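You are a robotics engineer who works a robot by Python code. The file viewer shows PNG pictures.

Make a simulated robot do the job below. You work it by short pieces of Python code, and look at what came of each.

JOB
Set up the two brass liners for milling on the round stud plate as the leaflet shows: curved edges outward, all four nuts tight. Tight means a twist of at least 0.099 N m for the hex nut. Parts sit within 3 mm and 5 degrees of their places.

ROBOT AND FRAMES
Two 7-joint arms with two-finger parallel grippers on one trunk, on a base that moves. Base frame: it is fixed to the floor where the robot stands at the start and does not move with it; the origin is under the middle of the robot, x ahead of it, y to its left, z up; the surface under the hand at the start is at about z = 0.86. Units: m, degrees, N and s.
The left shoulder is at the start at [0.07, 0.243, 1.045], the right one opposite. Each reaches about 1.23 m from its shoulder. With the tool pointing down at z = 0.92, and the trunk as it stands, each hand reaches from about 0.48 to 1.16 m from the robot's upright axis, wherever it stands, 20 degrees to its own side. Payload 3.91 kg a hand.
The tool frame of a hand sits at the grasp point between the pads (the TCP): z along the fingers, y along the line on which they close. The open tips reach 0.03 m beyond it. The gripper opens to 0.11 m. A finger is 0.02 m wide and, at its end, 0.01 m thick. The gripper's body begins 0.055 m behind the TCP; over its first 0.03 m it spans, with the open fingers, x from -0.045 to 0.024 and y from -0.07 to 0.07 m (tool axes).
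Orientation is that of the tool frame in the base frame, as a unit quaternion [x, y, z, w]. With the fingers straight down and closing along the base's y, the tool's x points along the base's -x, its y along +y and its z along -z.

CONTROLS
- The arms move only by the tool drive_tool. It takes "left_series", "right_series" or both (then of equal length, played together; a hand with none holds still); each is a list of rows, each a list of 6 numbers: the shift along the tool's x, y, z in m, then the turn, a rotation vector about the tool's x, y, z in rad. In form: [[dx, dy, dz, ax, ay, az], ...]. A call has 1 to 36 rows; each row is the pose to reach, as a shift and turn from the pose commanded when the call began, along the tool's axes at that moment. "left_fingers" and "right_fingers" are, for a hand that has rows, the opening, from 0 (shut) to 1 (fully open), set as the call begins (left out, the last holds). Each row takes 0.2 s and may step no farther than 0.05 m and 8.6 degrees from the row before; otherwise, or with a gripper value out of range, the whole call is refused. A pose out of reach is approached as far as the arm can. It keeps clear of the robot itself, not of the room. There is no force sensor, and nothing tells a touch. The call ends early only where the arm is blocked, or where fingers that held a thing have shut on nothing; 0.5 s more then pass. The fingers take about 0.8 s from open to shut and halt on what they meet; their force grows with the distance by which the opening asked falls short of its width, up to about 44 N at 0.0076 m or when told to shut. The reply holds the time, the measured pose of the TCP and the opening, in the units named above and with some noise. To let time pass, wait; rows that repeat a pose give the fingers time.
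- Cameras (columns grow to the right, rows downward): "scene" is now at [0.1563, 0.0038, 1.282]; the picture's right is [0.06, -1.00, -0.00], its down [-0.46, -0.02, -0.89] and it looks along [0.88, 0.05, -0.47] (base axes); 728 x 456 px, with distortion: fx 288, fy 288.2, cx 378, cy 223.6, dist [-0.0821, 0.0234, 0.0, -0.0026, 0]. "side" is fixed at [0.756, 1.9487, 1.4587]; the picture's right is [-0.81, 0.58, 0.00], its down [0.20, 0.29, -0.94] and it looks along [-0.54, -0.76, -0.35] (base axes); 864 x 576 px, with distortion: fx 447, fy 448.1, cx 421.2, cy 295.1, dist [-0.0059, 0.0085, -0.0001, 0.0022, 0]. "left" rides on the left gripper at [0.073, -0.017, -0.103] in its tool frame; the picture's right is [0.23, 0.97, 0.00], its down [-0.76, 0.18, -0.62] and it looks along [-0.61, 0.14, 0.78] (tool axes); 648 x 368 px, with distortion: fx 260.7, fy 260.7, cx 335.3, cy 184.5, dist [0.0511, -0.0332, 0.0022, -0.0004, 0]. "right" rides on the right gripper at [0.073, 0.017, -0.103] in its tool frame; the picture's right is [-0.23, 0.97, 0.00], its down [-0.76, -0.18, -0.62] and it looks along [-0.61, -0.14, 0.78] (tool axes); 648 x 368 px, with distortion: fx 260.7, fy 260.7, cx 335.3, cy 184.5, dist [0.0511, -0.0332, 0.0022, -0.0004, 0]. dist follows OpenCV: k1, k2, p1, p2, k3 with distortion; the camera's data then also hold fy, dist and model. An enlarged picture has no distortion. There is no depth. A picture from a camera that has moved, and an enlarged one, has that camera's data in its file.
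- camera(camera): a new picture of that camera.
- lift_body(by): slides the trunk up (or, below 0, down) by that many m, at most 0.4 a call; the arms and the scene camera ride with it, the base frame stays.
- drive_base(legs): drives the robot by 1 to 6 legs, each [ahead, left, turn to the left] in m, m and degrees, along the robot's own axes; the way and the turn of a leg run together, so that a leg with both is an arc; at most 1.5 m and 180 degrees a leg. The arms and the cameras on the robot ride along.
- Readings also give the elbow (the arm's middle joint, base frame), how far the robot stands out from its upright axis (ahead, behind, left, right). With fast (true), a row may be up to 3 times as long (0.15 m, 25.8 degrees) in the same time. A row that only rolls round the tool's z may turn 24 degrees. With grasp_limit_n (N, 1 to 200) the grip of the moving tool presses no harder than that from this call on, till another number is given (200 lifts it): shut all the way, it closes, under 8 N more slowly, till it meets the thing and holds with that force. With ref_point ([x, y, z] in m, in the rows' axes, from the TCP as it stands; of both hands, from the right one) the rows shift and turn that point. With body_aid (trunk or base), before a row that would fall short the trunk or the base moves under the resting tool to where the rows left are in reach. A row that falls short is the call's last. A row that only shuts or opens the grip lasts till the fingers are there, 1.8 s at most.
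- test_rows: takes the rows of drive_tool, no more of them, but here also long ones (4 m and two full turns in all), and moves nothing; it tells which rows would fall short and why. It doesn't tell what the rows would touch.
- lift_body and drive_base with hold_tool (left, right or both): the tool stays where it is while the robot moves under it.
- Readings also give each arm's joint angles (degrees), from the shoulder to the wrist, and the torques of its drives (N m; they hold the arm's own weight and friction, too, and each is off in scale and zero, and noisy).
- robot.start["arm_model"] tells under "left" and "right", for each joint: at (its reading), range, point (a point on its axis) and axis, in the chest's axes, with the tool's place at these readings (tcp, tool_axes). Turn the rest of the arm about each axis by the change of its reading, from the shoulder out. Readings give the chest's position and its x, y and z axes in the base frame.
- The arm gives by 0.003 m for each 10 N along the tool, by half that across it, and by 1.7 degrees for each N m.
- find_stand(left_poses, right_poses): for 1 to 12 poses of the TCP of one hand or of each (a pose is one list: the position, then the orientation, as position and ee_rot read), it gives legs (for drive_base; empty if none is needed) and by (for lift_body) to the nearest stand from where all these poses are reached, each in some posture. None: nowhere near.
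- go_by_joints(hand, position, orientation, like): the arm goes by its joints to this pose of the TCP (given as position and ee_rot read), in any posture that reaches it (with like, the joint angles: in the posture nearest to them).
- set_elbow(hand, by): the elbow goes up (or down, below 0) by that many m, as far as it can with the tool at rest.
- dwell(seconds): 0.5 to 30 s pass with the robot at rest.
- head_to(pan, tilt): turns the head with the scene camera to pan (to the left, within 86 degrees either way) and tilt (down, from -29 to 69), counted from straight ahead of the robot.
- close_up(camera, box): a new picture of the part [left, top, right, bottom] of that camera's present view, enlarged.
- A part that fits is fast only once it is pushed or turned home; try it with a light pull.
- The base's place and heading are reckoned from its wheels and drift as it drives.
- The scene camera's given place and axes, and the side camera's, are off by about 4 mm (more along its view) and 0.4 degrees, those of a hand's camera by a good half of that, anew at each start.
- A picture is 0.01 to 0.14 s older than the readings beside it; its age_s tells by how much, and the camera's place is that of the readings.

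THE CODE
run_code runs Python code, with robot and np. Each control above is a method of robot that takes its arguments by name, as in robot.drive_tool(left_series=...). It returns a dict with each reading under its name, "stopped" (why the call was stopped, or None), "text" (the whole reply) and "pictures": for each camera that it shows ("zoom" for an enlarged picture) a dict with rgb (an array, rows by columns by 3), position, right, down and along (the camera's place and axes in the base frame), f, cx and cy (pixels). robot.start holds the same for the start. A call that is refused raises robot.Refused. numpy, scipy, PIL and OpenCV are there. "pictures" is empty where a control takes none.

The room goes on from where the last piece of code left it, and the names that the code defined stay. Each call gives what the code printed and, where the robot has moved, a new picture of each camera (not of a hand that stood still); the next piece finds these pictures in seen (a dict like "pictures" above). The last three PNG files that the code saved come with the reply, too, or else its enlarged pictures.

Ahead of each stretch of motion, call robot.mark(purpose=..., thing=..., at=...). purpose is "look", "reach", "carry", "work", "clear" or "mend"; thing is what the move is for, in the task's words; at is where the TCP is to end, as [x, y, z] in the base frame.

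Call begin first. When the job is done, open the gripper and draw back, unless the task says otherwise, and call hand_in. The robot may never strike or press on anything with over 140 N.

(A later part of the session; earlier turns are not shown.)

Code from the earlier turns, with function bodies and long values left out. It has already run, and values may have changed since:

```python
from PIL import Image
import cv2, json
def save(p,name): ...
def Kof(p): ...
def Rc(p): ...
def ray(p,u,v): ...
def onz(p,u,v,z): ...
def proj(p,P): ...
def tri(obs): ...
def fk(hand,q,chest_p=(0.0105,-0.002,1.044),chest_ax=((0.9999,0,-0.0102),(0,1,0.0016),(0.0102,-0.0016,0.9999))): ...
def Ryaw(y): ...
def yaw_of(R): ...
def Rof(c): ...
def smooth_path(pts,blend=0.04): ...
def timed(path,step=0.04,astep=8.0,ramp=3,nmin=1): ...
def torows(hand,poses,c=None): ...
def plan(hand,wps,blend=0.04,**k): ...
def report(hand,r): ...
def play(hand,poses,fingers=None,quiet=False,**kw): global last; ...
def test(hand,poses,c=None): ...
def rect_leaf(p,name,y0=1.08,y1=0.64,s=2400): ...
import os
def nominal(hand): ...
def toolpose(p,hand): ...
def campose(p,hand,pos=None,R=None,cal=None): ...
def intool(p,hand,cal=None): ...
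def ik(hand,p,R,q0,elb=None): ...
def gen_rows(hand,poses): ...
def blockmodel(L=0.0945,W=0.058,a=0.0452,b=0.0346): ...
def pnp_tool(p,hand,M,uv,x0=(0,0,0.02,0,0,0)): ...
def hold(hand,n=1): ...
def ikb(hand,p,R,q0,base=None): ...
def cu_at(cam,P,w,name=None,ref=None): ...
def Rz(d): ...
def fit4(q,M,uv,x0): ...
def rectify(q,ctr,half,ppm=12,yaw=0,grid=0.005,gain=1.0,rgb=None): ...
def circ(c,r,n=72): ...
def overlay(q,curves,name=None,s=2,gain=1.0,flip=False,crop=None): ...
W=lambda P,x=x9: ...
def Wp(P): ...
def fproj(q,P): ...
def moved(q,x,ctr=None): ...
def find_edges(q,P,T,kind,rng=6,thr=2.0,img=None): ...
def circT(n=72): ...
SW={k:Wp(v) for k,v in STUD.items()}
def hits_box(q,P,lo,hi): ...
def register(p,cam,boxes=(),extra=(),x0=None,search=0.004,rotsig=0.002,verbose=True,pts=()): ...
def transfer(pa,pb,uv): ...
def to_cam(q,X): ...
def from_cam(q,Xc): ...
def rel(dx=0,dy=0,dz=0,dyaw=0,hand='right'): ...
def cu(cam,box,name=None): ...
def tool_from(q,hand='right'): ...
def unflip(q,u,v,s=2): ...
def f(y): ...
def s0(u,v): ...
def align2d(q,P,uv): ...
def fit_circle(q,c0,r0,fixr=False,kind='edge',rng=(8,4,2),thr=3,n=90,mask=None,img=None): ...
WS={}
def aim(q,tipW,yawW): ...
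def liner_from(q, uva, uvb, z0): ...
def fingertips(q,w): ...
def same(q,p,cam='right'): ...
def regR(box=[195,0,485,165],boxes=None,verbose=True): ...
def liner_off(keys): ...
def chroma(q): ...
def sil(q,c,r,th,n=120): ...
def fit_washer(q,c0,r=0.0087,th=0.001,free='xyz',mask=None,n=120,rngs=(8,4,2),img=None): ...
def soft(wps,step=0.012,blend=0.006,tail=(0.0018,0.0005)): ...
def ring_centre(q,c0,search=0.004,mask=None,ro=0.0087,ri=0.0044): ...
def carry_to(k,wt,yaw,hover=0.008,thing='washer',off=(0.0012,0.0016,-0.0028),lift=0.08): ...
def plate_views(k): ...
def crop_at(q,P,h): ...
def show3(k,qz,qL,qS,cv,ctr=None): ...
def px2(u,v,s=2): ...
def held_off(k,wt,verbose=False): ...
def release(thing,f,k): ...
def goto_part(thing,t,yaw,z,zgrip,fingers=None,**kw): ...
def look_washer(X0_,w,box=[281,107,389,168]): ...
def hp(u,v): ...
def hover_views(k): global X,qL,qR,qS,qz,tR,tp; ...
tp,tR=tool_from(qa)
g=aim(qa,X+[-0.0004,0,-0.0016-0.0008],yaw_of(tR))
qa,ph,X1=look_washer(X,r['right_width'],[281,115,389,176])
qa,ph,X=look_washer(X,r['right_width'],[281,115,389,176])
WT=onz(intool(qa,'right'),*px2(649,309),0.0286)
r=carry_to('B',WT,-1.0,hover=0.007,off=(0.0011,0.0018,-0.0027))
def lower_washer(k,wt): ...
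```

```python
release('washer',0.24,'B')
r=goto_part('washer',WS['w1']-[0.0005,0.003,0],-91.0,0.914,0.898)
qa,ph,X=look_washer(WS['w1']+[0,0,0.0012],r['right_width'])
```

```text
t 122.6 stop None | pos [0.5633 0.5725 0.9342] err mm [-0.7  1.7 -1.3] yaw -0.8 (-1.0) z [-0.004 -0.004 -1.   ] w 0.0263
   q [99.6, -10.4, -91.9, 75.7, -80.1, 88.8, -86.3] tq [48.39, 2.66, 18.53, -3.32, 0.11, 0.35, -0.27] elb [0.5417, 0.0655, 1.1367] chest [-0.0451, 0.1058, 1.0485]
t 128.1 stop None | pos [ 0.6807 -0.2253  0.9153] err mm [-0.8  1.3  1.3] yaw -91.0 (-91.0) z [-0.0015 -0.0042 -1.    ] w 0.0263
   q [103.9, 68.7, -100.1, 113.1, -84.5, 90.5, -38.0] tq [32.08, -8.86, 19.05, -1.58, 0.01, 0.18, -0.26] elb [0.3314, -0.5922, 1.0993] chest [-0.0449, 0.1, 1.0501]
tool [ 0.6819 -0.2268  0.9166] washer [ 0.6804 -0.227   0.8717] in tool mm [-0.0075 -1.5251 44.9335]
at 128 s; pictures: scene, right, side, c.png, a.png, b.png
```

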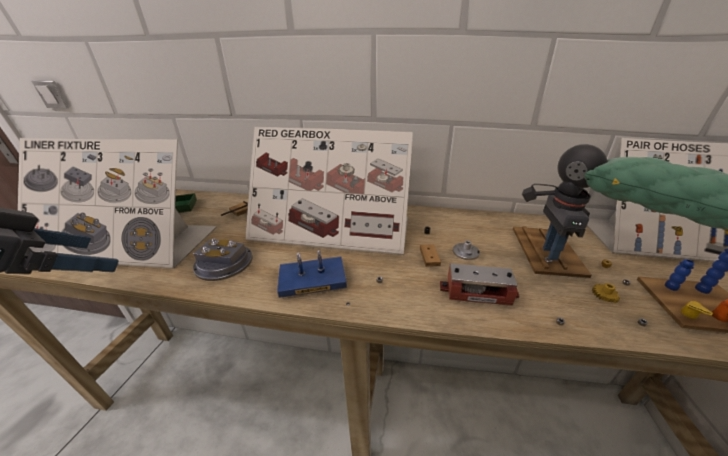

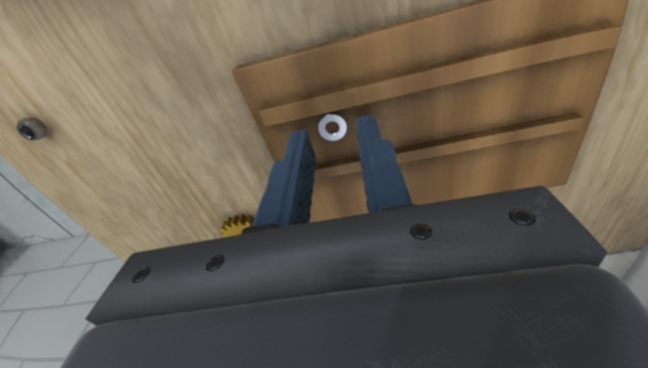

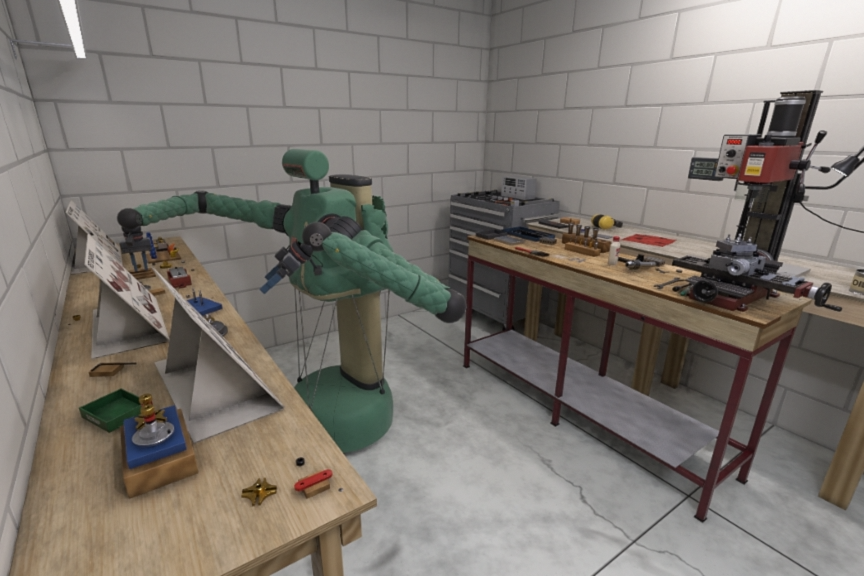

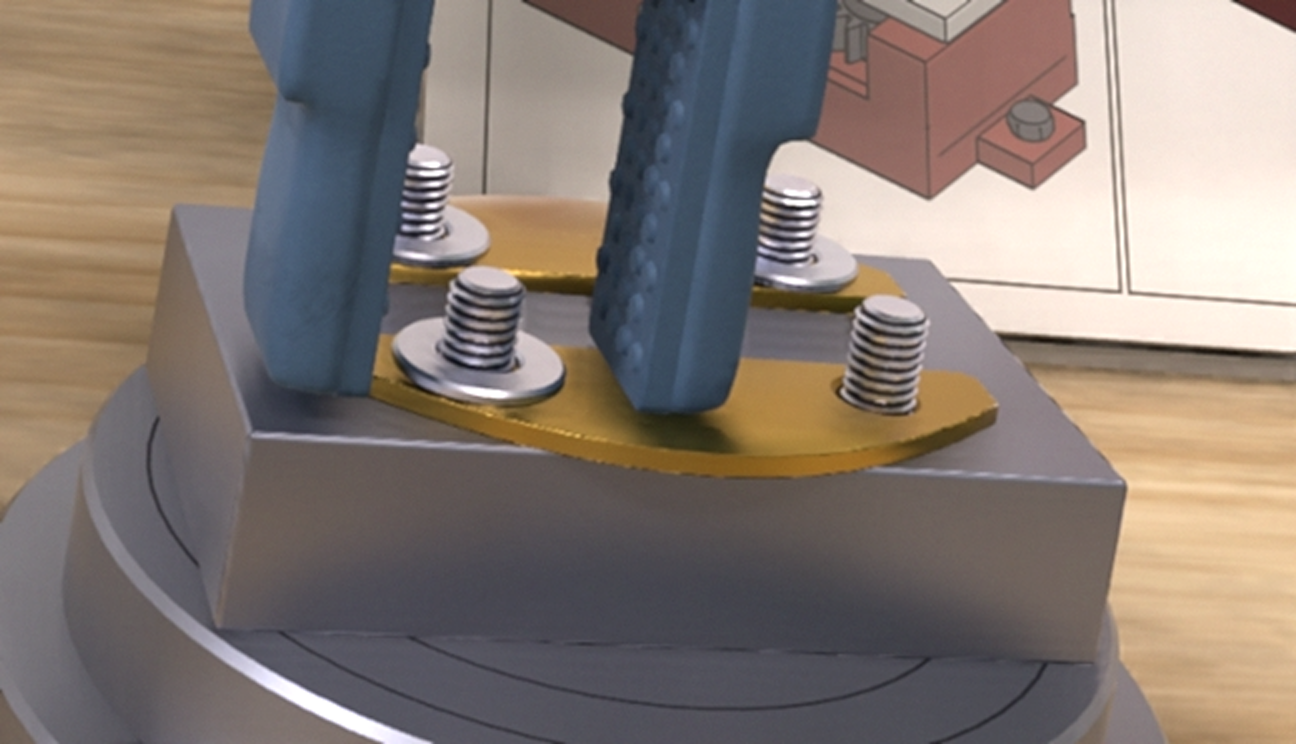

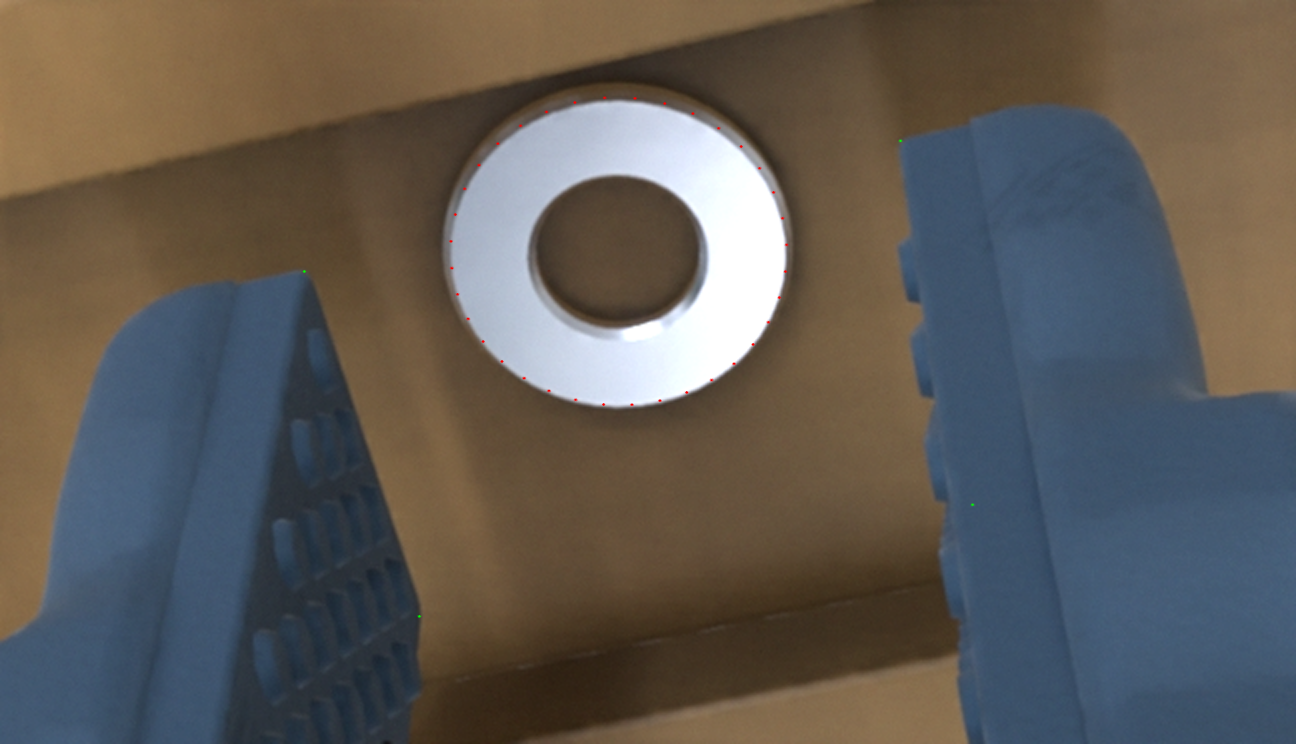

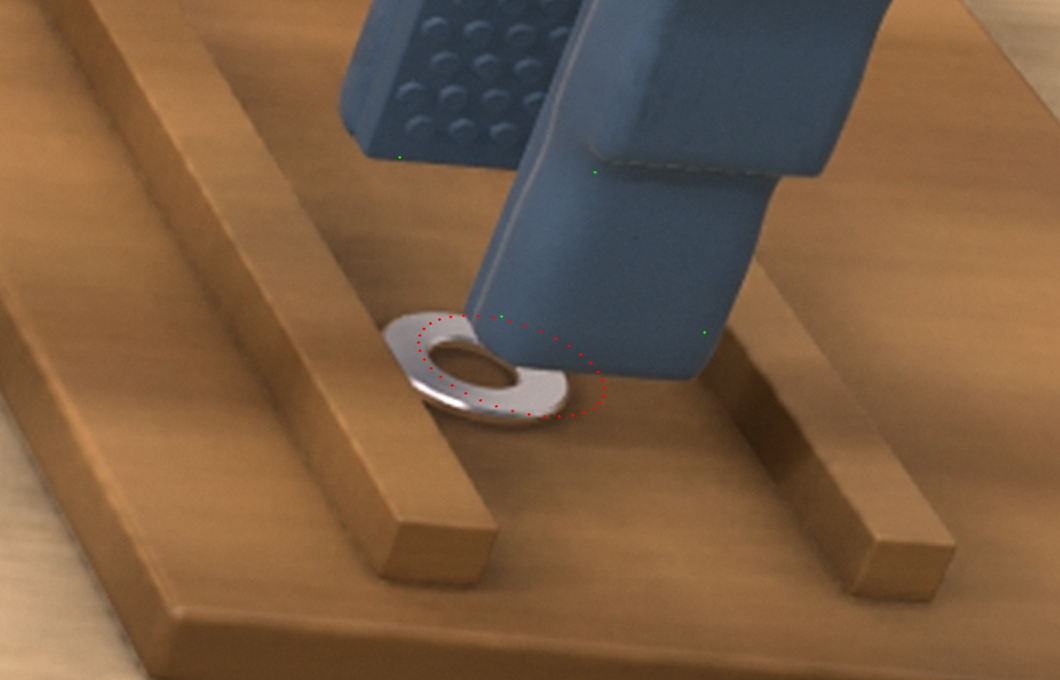

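```python
tp,tR=tool_from(qa); X=onz(qa,*px2(618,257),0.8725); print('rail edge',onz(qa,*px2(480,92),0.879),X)
g=aim(qa,X+[0.0002,-0.001,-0.0016-0.0007],yaw_of(tR)); print(g)
r=play('right',soft([g+[0,0,0.010,0],g],step=0.008,blend=0.003))
qa,ph,X1=look_washer(X,r['right_width'],[281,115,389,176]); os.replace('a.png','c.png')
assert np.linalg.norm(X1-X)<0.0035
r=play('right',hold('right'),fingers=0.0)
qa,ph,X=look_washer(X,r['right_width'],[281,115,389,176])
```

```text
rail edge [ 0.6771 -0.2136  0.879 ] [ 0.6805 -0.2266  0.8725]
[  0.6802  -0.2273   0.8976 -91.    ]
t 129.1 stop None | pos [ 0.6804 -0.2254  0.8993] err mm [0.2 1.9 1.7] yaw -91.0 (-91.0) z [-0.0015 -0.0042 -1.    ] w 0.0262
   q [102.7, 68.8, -100.4, 113.3, -85.5, 89.4, -37.8] tq [30.3, -6.29, 17.7, -2.34, -0.12, 0.5, -0.32] elb [0.3335, -0.5937, 1.0919] chest [-0.045, 0.1001, 1.0502]
tool [ 0.6806 -0.226   0.8997] washer [ 0.6803 -0.2262  0.8725] in tool mm [-0.1344 -0.3531 27.2343]
t 130.4 stop None | pos [ 0.6807 -0.2258  0.8993] err mm [0.5 1.5 1.7] yaw -91.0 (-91.0) z [-0.0014 -0.0014 -1.    ] w 0.0175
   q [102.6, 68.8, -100.4, 113.3, -85.4, 89.3, -38.0] tq [30.07, -7.54, 17.41, -1.98, -0.13, 0.46, -0.31] elb [0.3335, -0.5937, 1.0919] chest [-0.0451, 0.1003, 1.0501]
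tool [ 0.6809 -0.2264  0.8997] washer [ 0.6812 -0.2263  0.8725] in tool mm [ 0.0797  0.2496 27.2244]
at 130 s; pictures: scene, right, side, c.png, a.png, b.png
```

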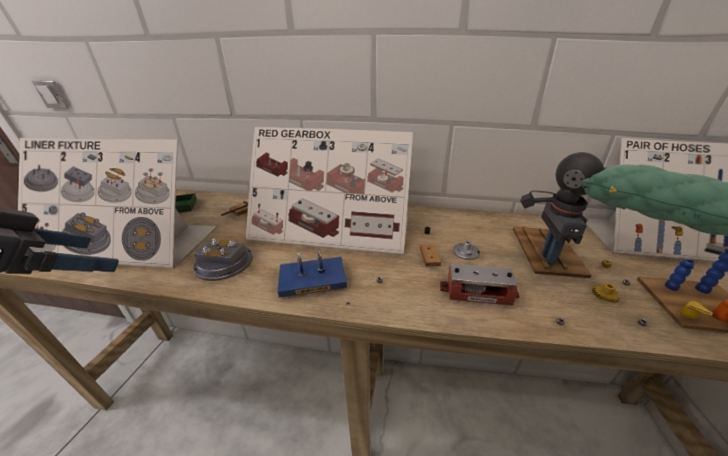

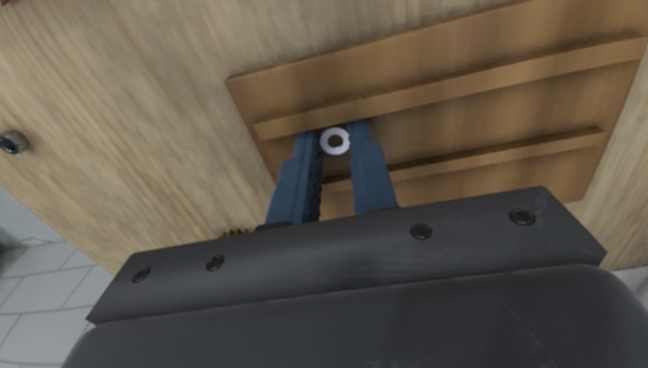

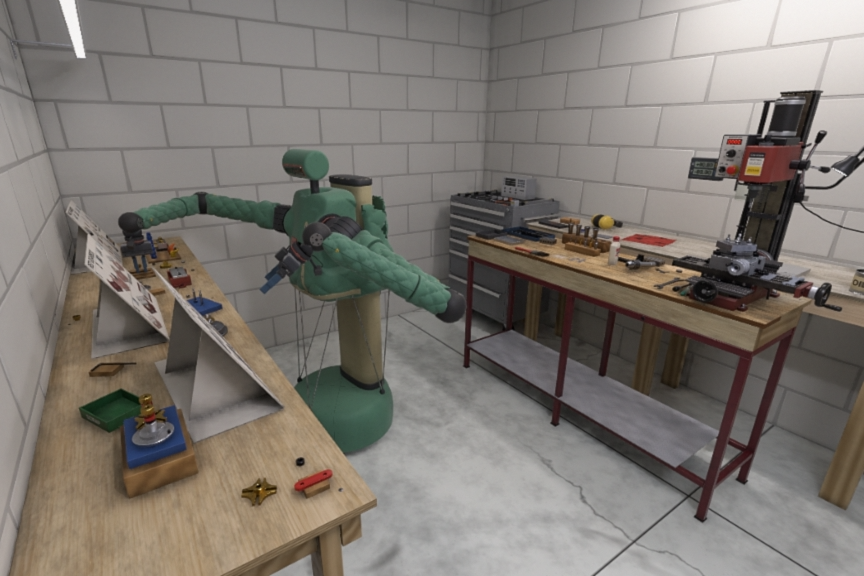

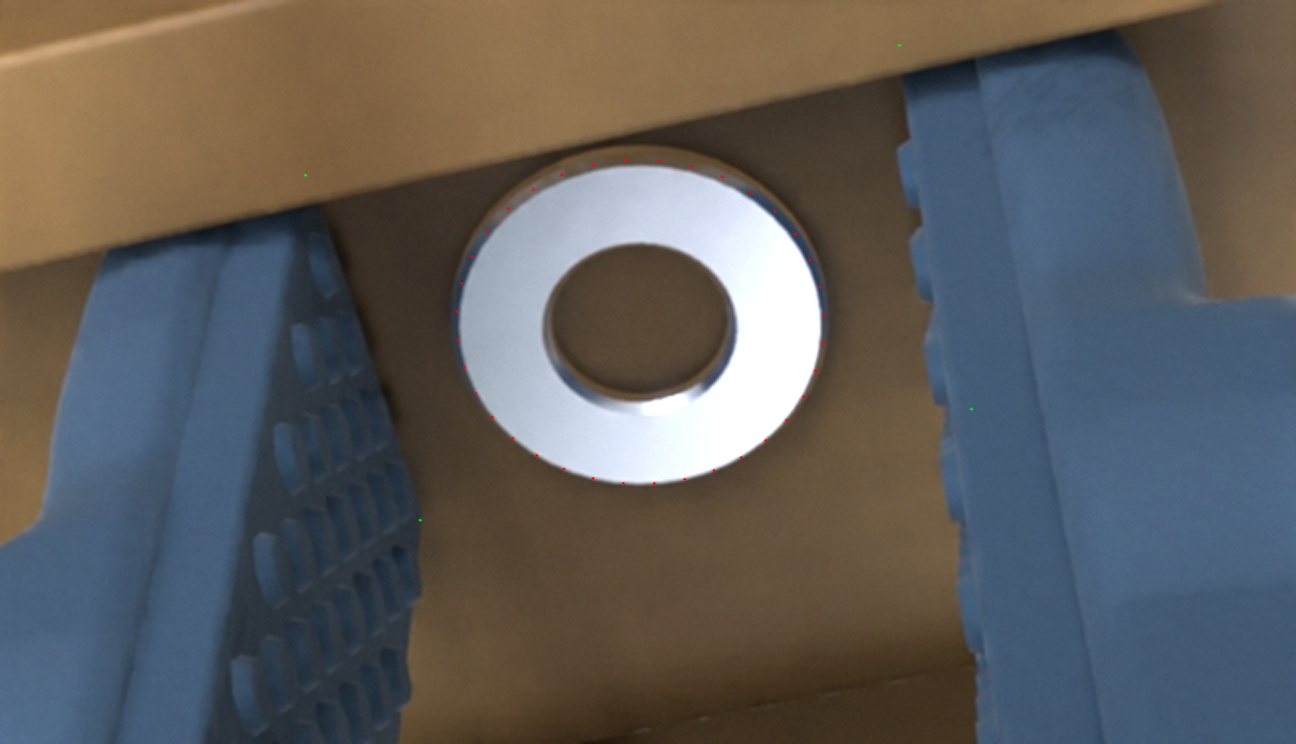

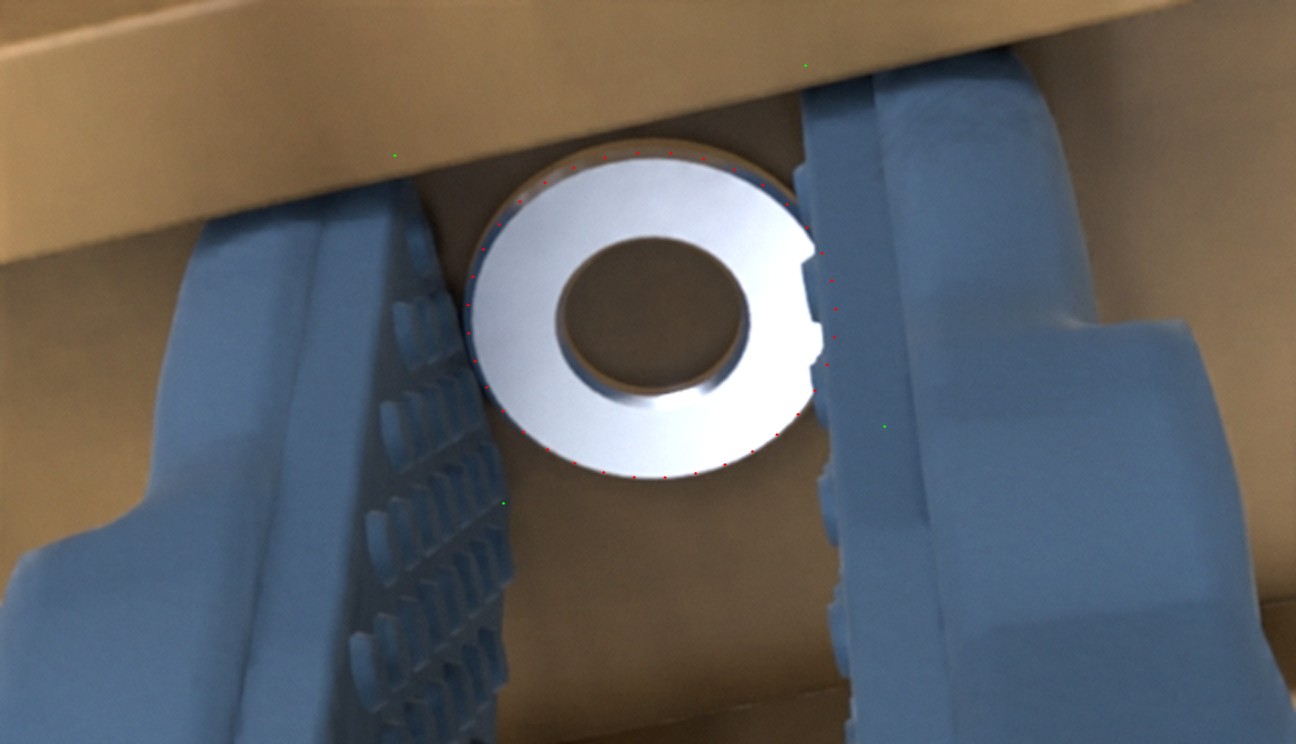

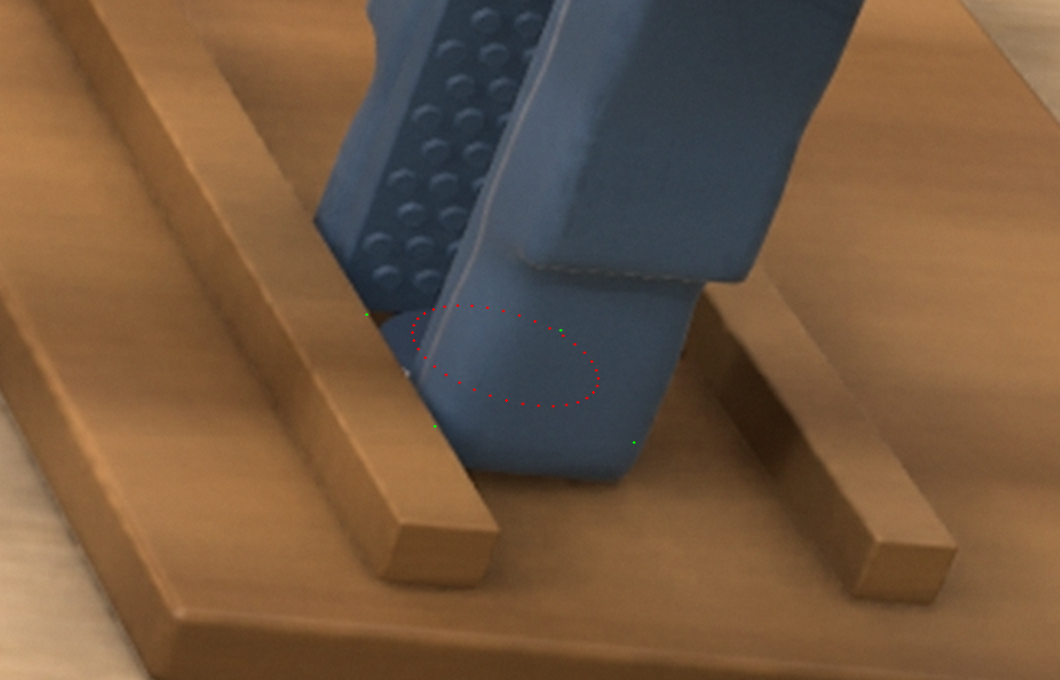

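```python
Sx=seen['scene']; NP={}
for n,(u,v) in dict(n1=(379,280),n2=(560,321),n3=(642,322),n4=(626,282)).items():
    NP[n]=cu('scene',[u-30,v-19,u+30,v+19])
WT=onz(intool(qa,'right'),*px2(653,323),0.0286); print(WT*1e3)
r=carry_to('A',WT,-1.0,hover=0.007,off=(0.0011,0.0018,-0.0027))
hover_views('A')
Image.fromarray(np.vstack([np.hstack([cv2.resize(NP[n]['rgb'][128:328,234:494],None,fx=2.2,fy=2.2,interpolation=cv2.INTER_CUBIC) for n in row]) for row in (('n1','n2'),('n3','n4'))])).save('c.png')
```

```text
[-0.802  0.121 28.6  ]
t 135.8 stop None | pos [0.5621 0.5274 0.9481] err mm [ 0.   0.9 -1.9] yaw -0.8 (-1.0) z [-0.004 -0.002 -1.   ] w 0.0174
   q [100.4, -5.4, -91.1, 82.4, -79.6, 89.0, -84.5] tq [48.58, 3.47, 19.66, -3.1, 0.07, 0.18, -0.33] elb [0.5604, 0.018, 1.1475] chest [-0.0431, 0.1071, 1.0486]
right reg [ 2.69 -0.07 -3.29 -0.02 -0.1  -0.  ] n 96 / 96 res 0.02
left reg [ 0.01 -1.18 -0.3  -0.13 -0.11 -0.  ] n 96 / 96 res 0.01
scene reg [ 0.17 -0.27  0.03  0.04  0.04 -0.  ] n 96 / 96 res 0.01
[0.7284 0.4734 6.8268]
at 136 s; pictures: scene, right, side, a.png, b.png, c.png
```

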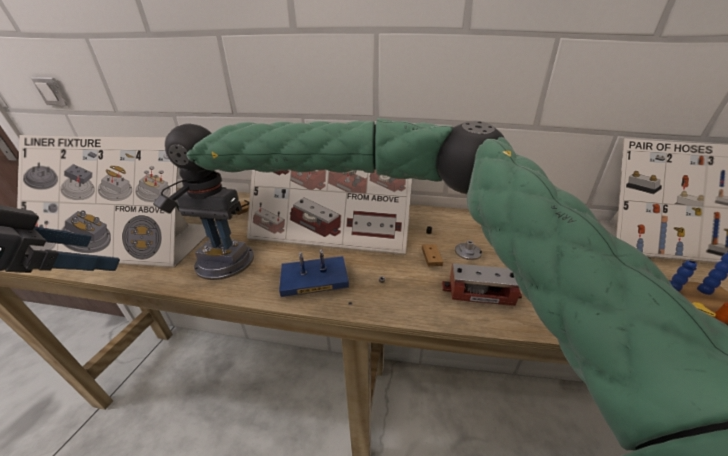

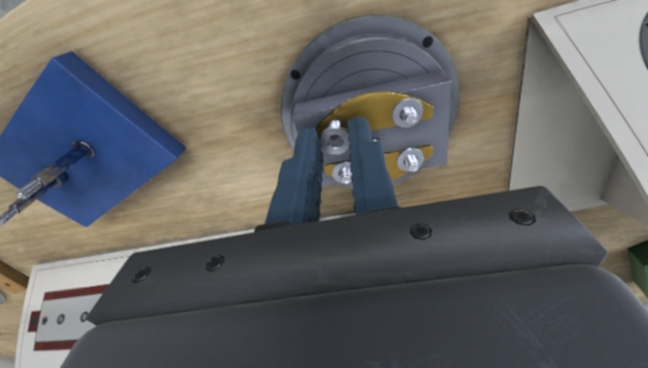

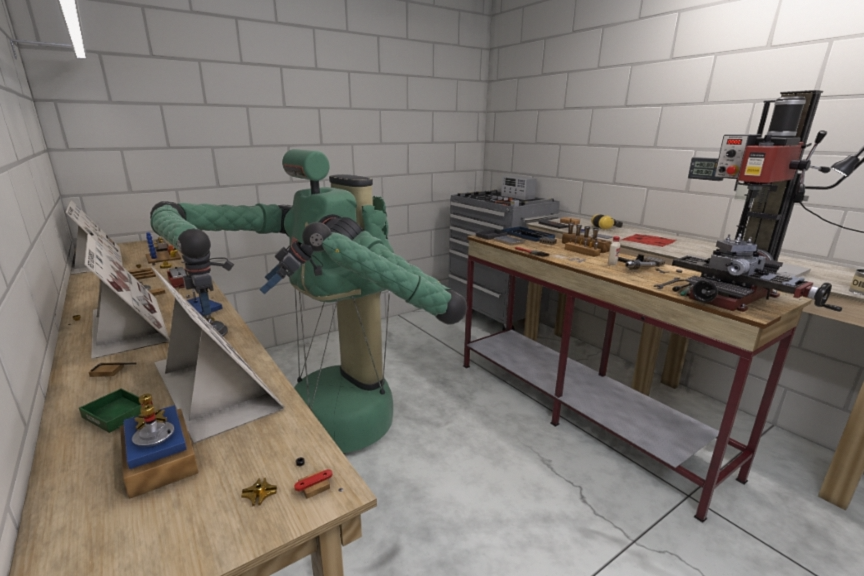

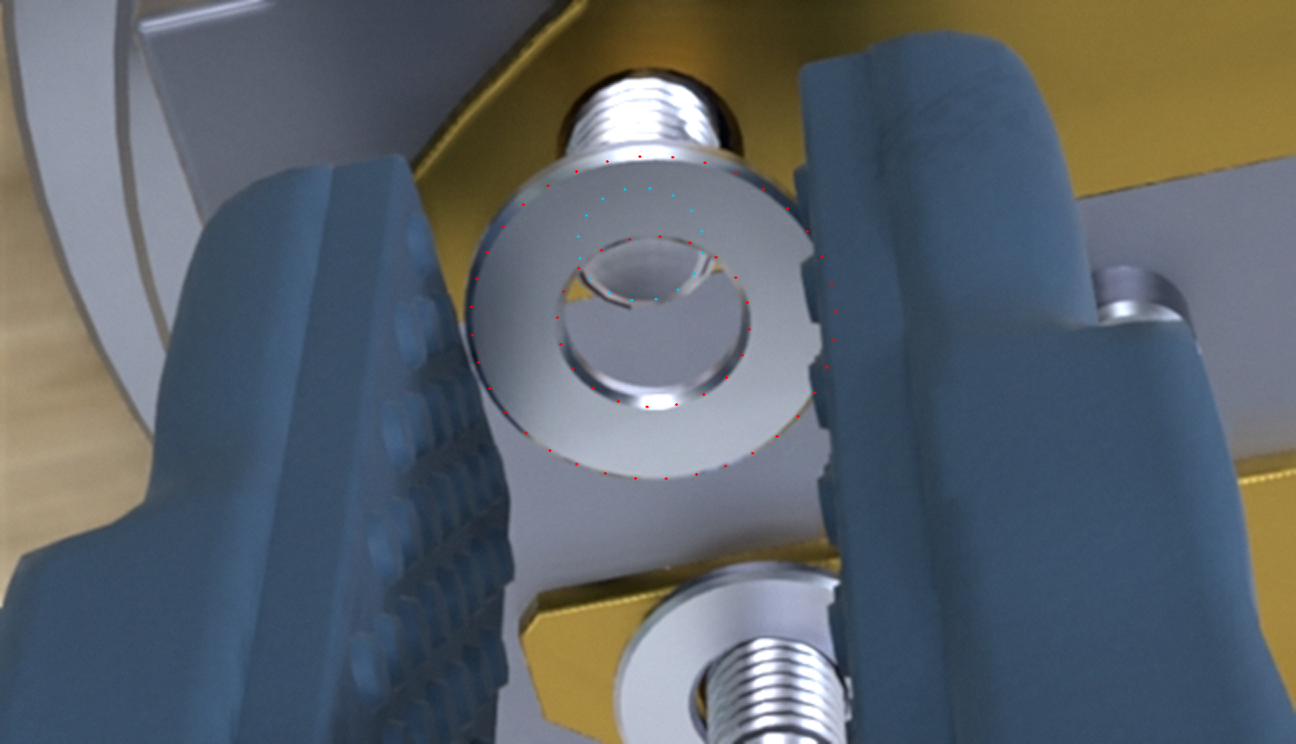

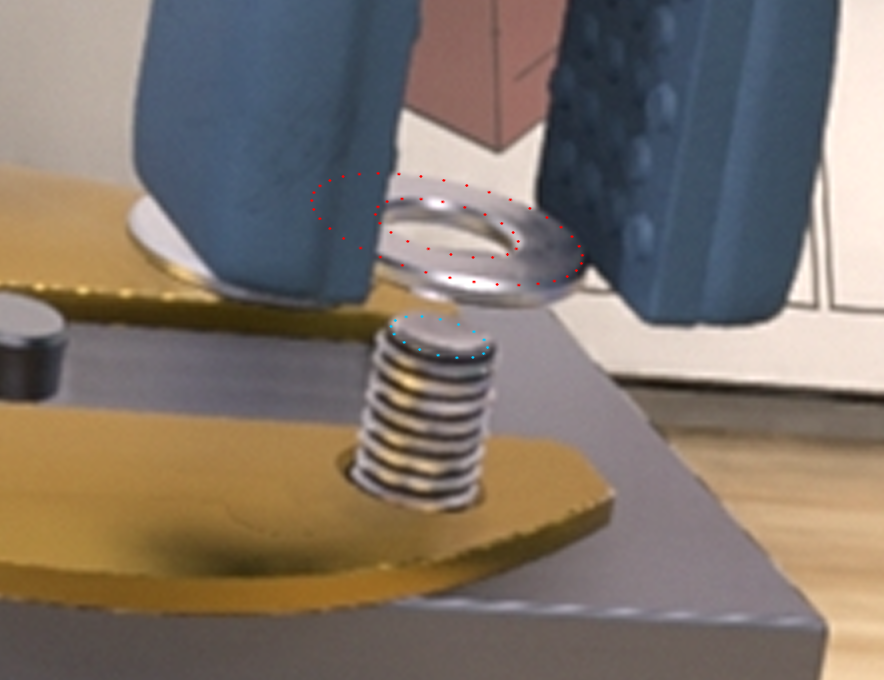

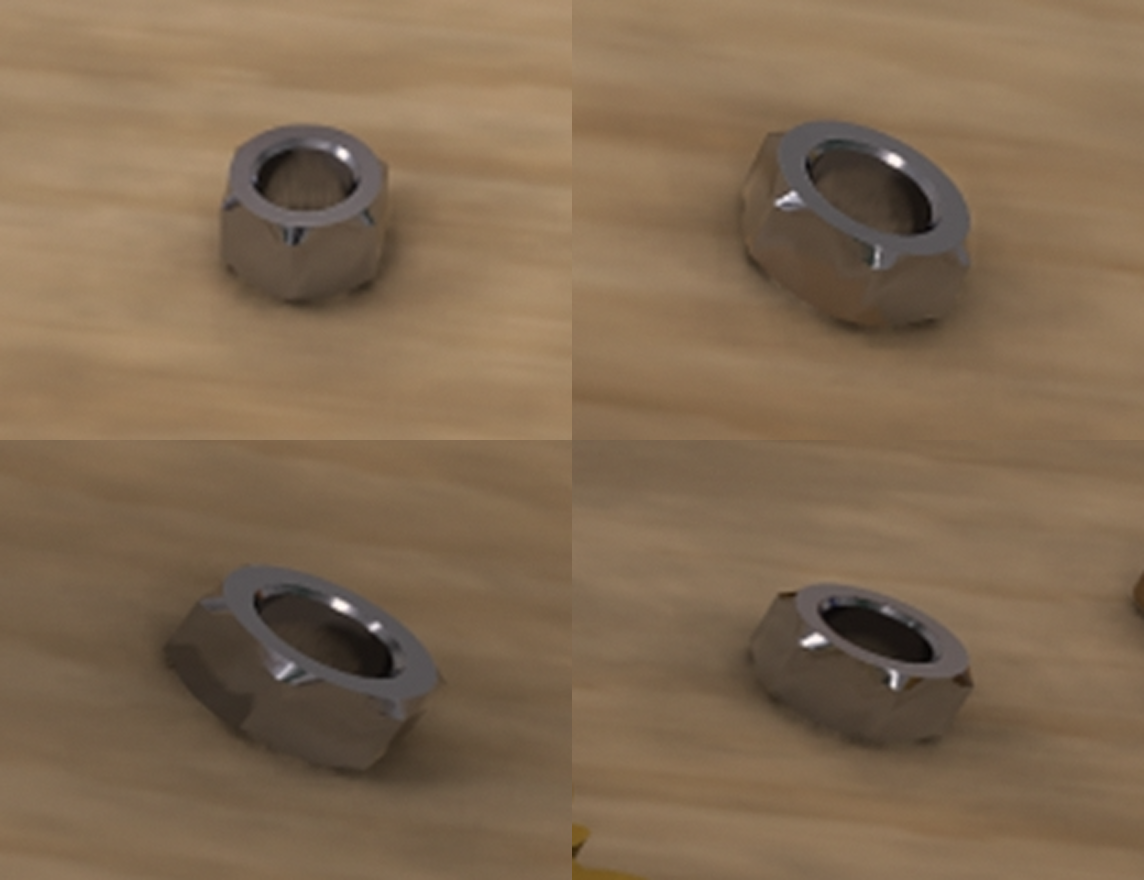

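```python
lower_washer('A',WT)
def npx(n,u,v):
    ox=0 if n in('n1','n3') else 572; oy=0 if n in('n1','n2') else 440
    return (234+(u-ox+.5)/2.2-.5,128+(v-oy+.5)/2.2-.5)
NUT={}
for n,c,cs,ws in [('n1',(307,174),[(293,246),(224,209),(374,226)],[(232,174),(383,174)]),('n2',(874,187),[(777,208),(877,270),(969,266)],[(779,160),(969,212)]),('n3',(330,632),[(276,682),(400,718),(200,604)],[(223,590),(438,672)]),('n4',(882,631),[(800,645),(895,690),(973,686)],[(796,607),(969,655)])]:
    C_=onz(NP[n],*npx(n,*c),0.869); P_=np.array([onz(NP[n],*npx(n,*k),0.8683) for k in cs])-C_
    an=np.degrees(np.arctan2(P_[:,1],P_[:,0])); a=np.degrees(np.angle(np.exp(6j*np.radians(an)).sum()))/6
    NUT[n]=(C_,a); print(n,C_,'corner az',an%60,a,'R',np.linalg.norm(P_[:,:2],axis=1)*1e3)
```

```text
held - stud mm [0.72 0.47 6.88] tool z [-0.004  -0.0009 -1.    ] yaw -0.9 off [ 1.93  2.29 -2.82]
t 137.6 stop None | pos [0.5611 0.5263 0.9357] err mm [-0.2  0.   0.5] yaw -0.8 (-1.0) z [-0.004 -0.002 -1.   ] w 0.0174
   q [99.6, -5.4, -91.8, 82.7, -80.3, 88.3, -84.2] tq [47.87, 2.16, 19.19, -2.89, 0.14, 0.31, -0.29] elb [0.5623, 0.0229, 1.1365] chest [-0.043, 0.107, 1.0486]
held - stud mm [-0.57 -0.1  -6.6 ] tool z [-0.0013 -0.0028 -1.    ] yaw -0.8 off [ 1.29  2.   -1.53]
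right reg [ 1.31  0.11 -2.08  0.06 -0.06 -0.  ] n 96 / 96 res 0.02
left reg [-0.1  -1.16 -0.31  0.02 -0.13 -0.  ] n 96 / 96 res 0.01
scene reg [-0.01 -0.36  0.09  0.05  0.01  0.  ] n 96 / 96 res 0.02
n1 [0.5708 0.1732 0.869 ] corner az [58.6631  4.2811 51.5129] -1.804899333987344 R [8.1522 7.7475 7.8639]
n2 [ 0.4916 -0.1787  0.869 ] corner az [47.0106 40.0445 34.3   ] -19.582070221451204 R [8.0302 8.0152 7.607 ]
n3 [ 0.5035 -0.3404  0.869 ] corner az [ 6.4425  1.6869 12.173 ] 6.749852135204701 R [8.4683 7.5387 7.7424]
n4 [ 0.6207 -0.3794  0.869 ] corner az [44.902  36.8311 34.7216] -21.28000576787632 R [8.1914 8.1948 7.3873]
at 138 s; pictures: scene, right, side, a.png, b.png
```

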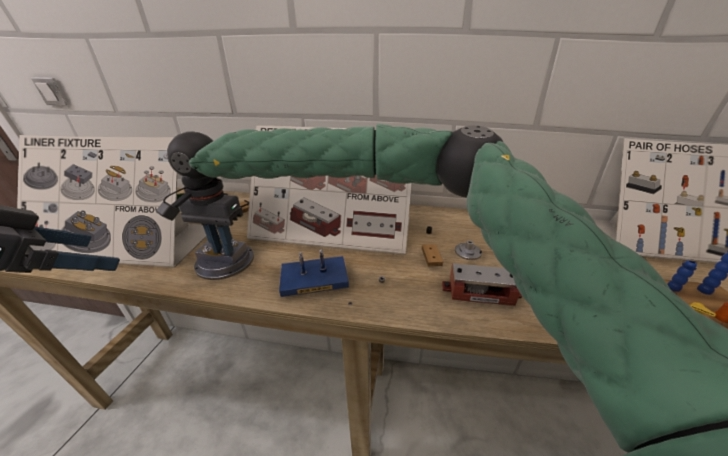

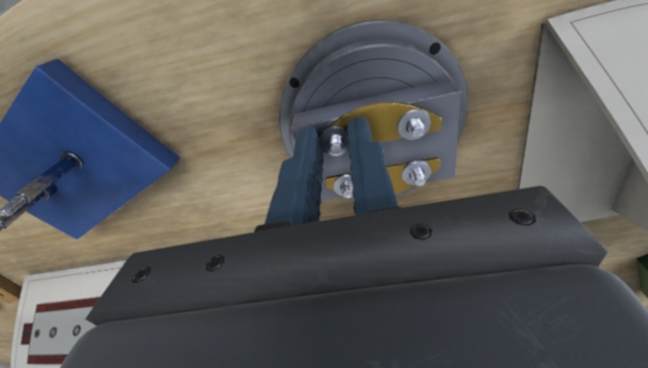

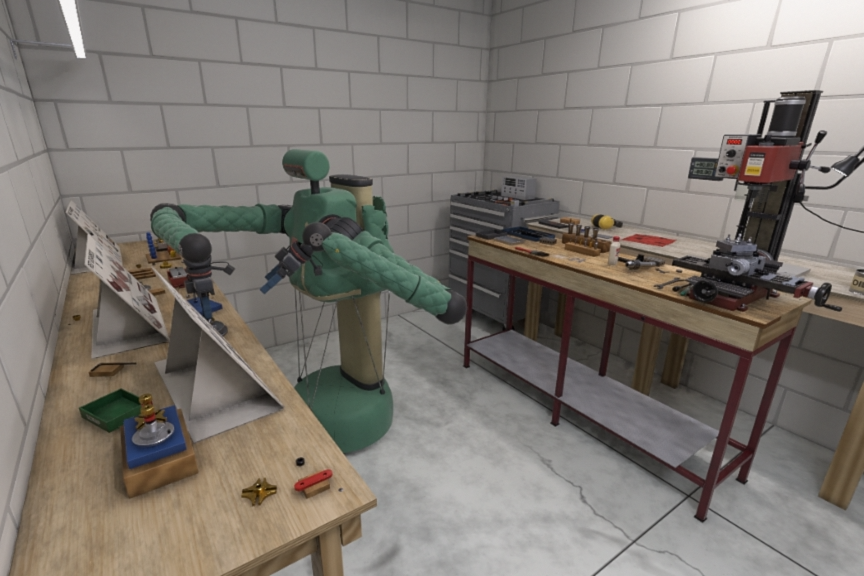

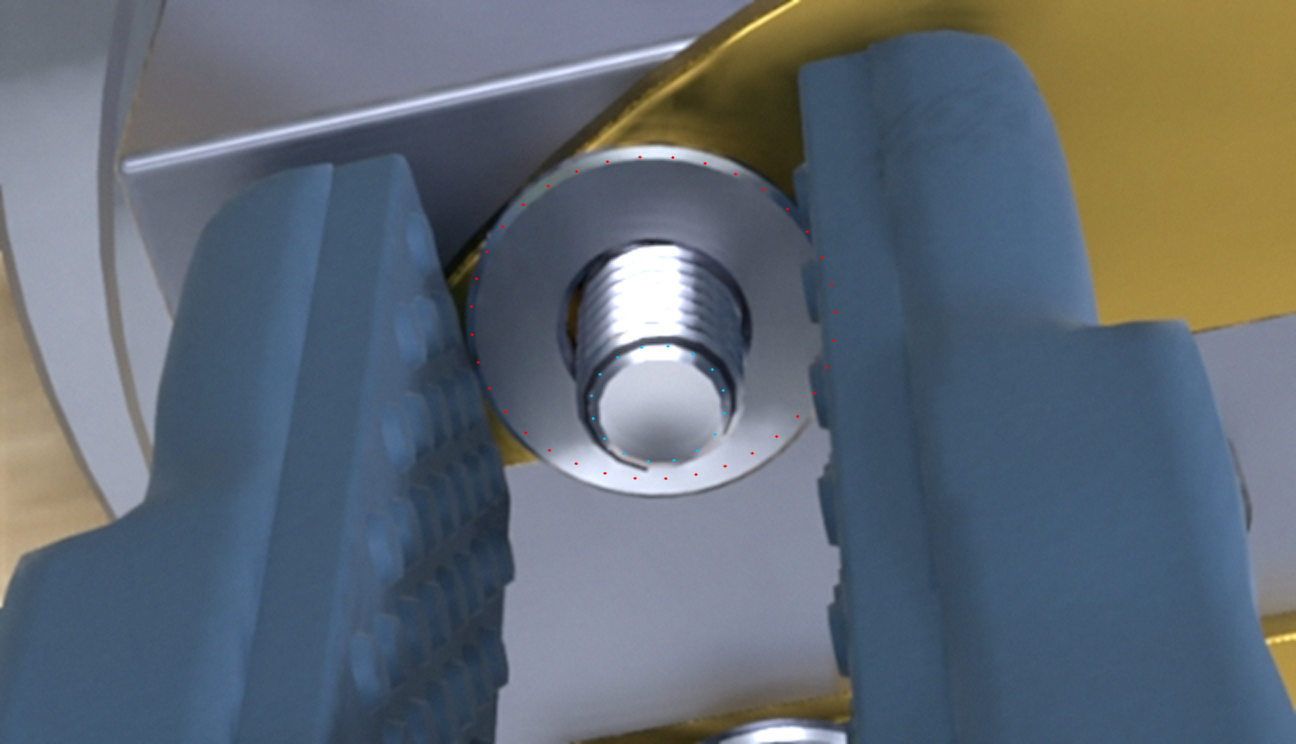

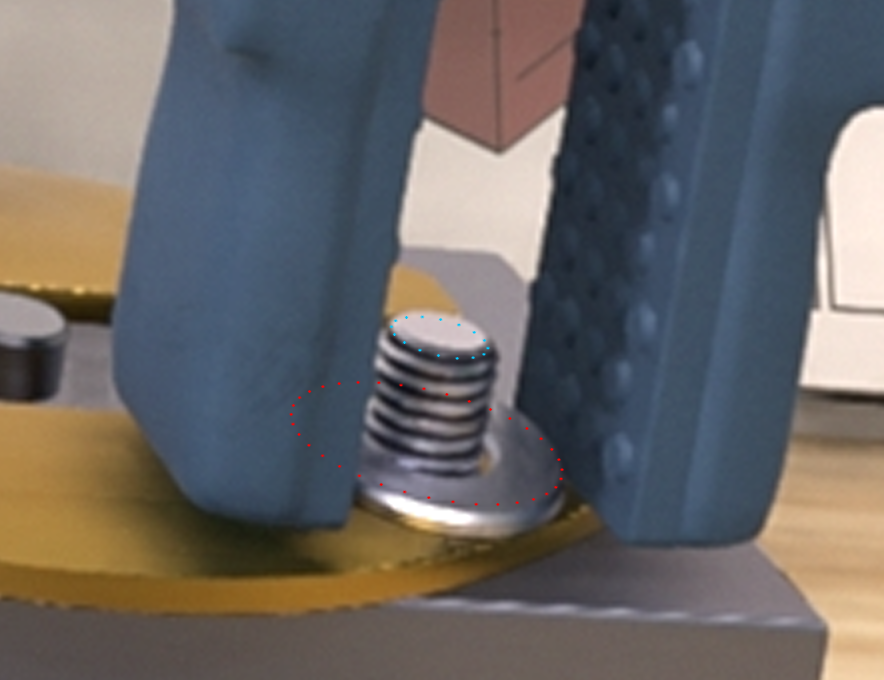

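```python
release('washer',0.24,'A')
qR,qz,qL,qS=plate_views('A'); cv=[circ(SW[k]+[0,0,-0.0085],0.0087,36) for k in 'ABCD']
overlay(qz,cv,'a.png',gain=1.4); overlay(qL,cv,'c.png',flip=True,gain=1.4,s=3,crop=[130,60,560,330]);
```

```text
t 138.2 stop None | pos [0.5611 0.5264 0.9353] err mm [-0.2  0.1  0.1] yaw -0.8 (-1.0) z [-0.004 -0.002 -1.   ] w 0.0261
   q [99.6, -5.5, -91.8, 82.7, -80.3, 88.3, -84.3] tq [47.7, 2.77, 18.76, -2.69, 0.09, 0.2, -0.31] elb [0.5623, 0.0229, 1.1365] chest [-0.0431, 0.107, 1.0486]
right reg [ 1.38  0.07 -2.59 -0.   -0.07 -0.  ] n 96 / 96 res 0.03
left reg [-0.02 -1.19 -0.28 -0.01 -0.11 -0.  ] n 96 / 96 res 0.01
scene reg [ 0.08 -0.19  0.01  0.09  0.02  0.  ] n 95 / 96 res 0.02
at 138 s; pictures: scene, right, side, a.png, c.png
```

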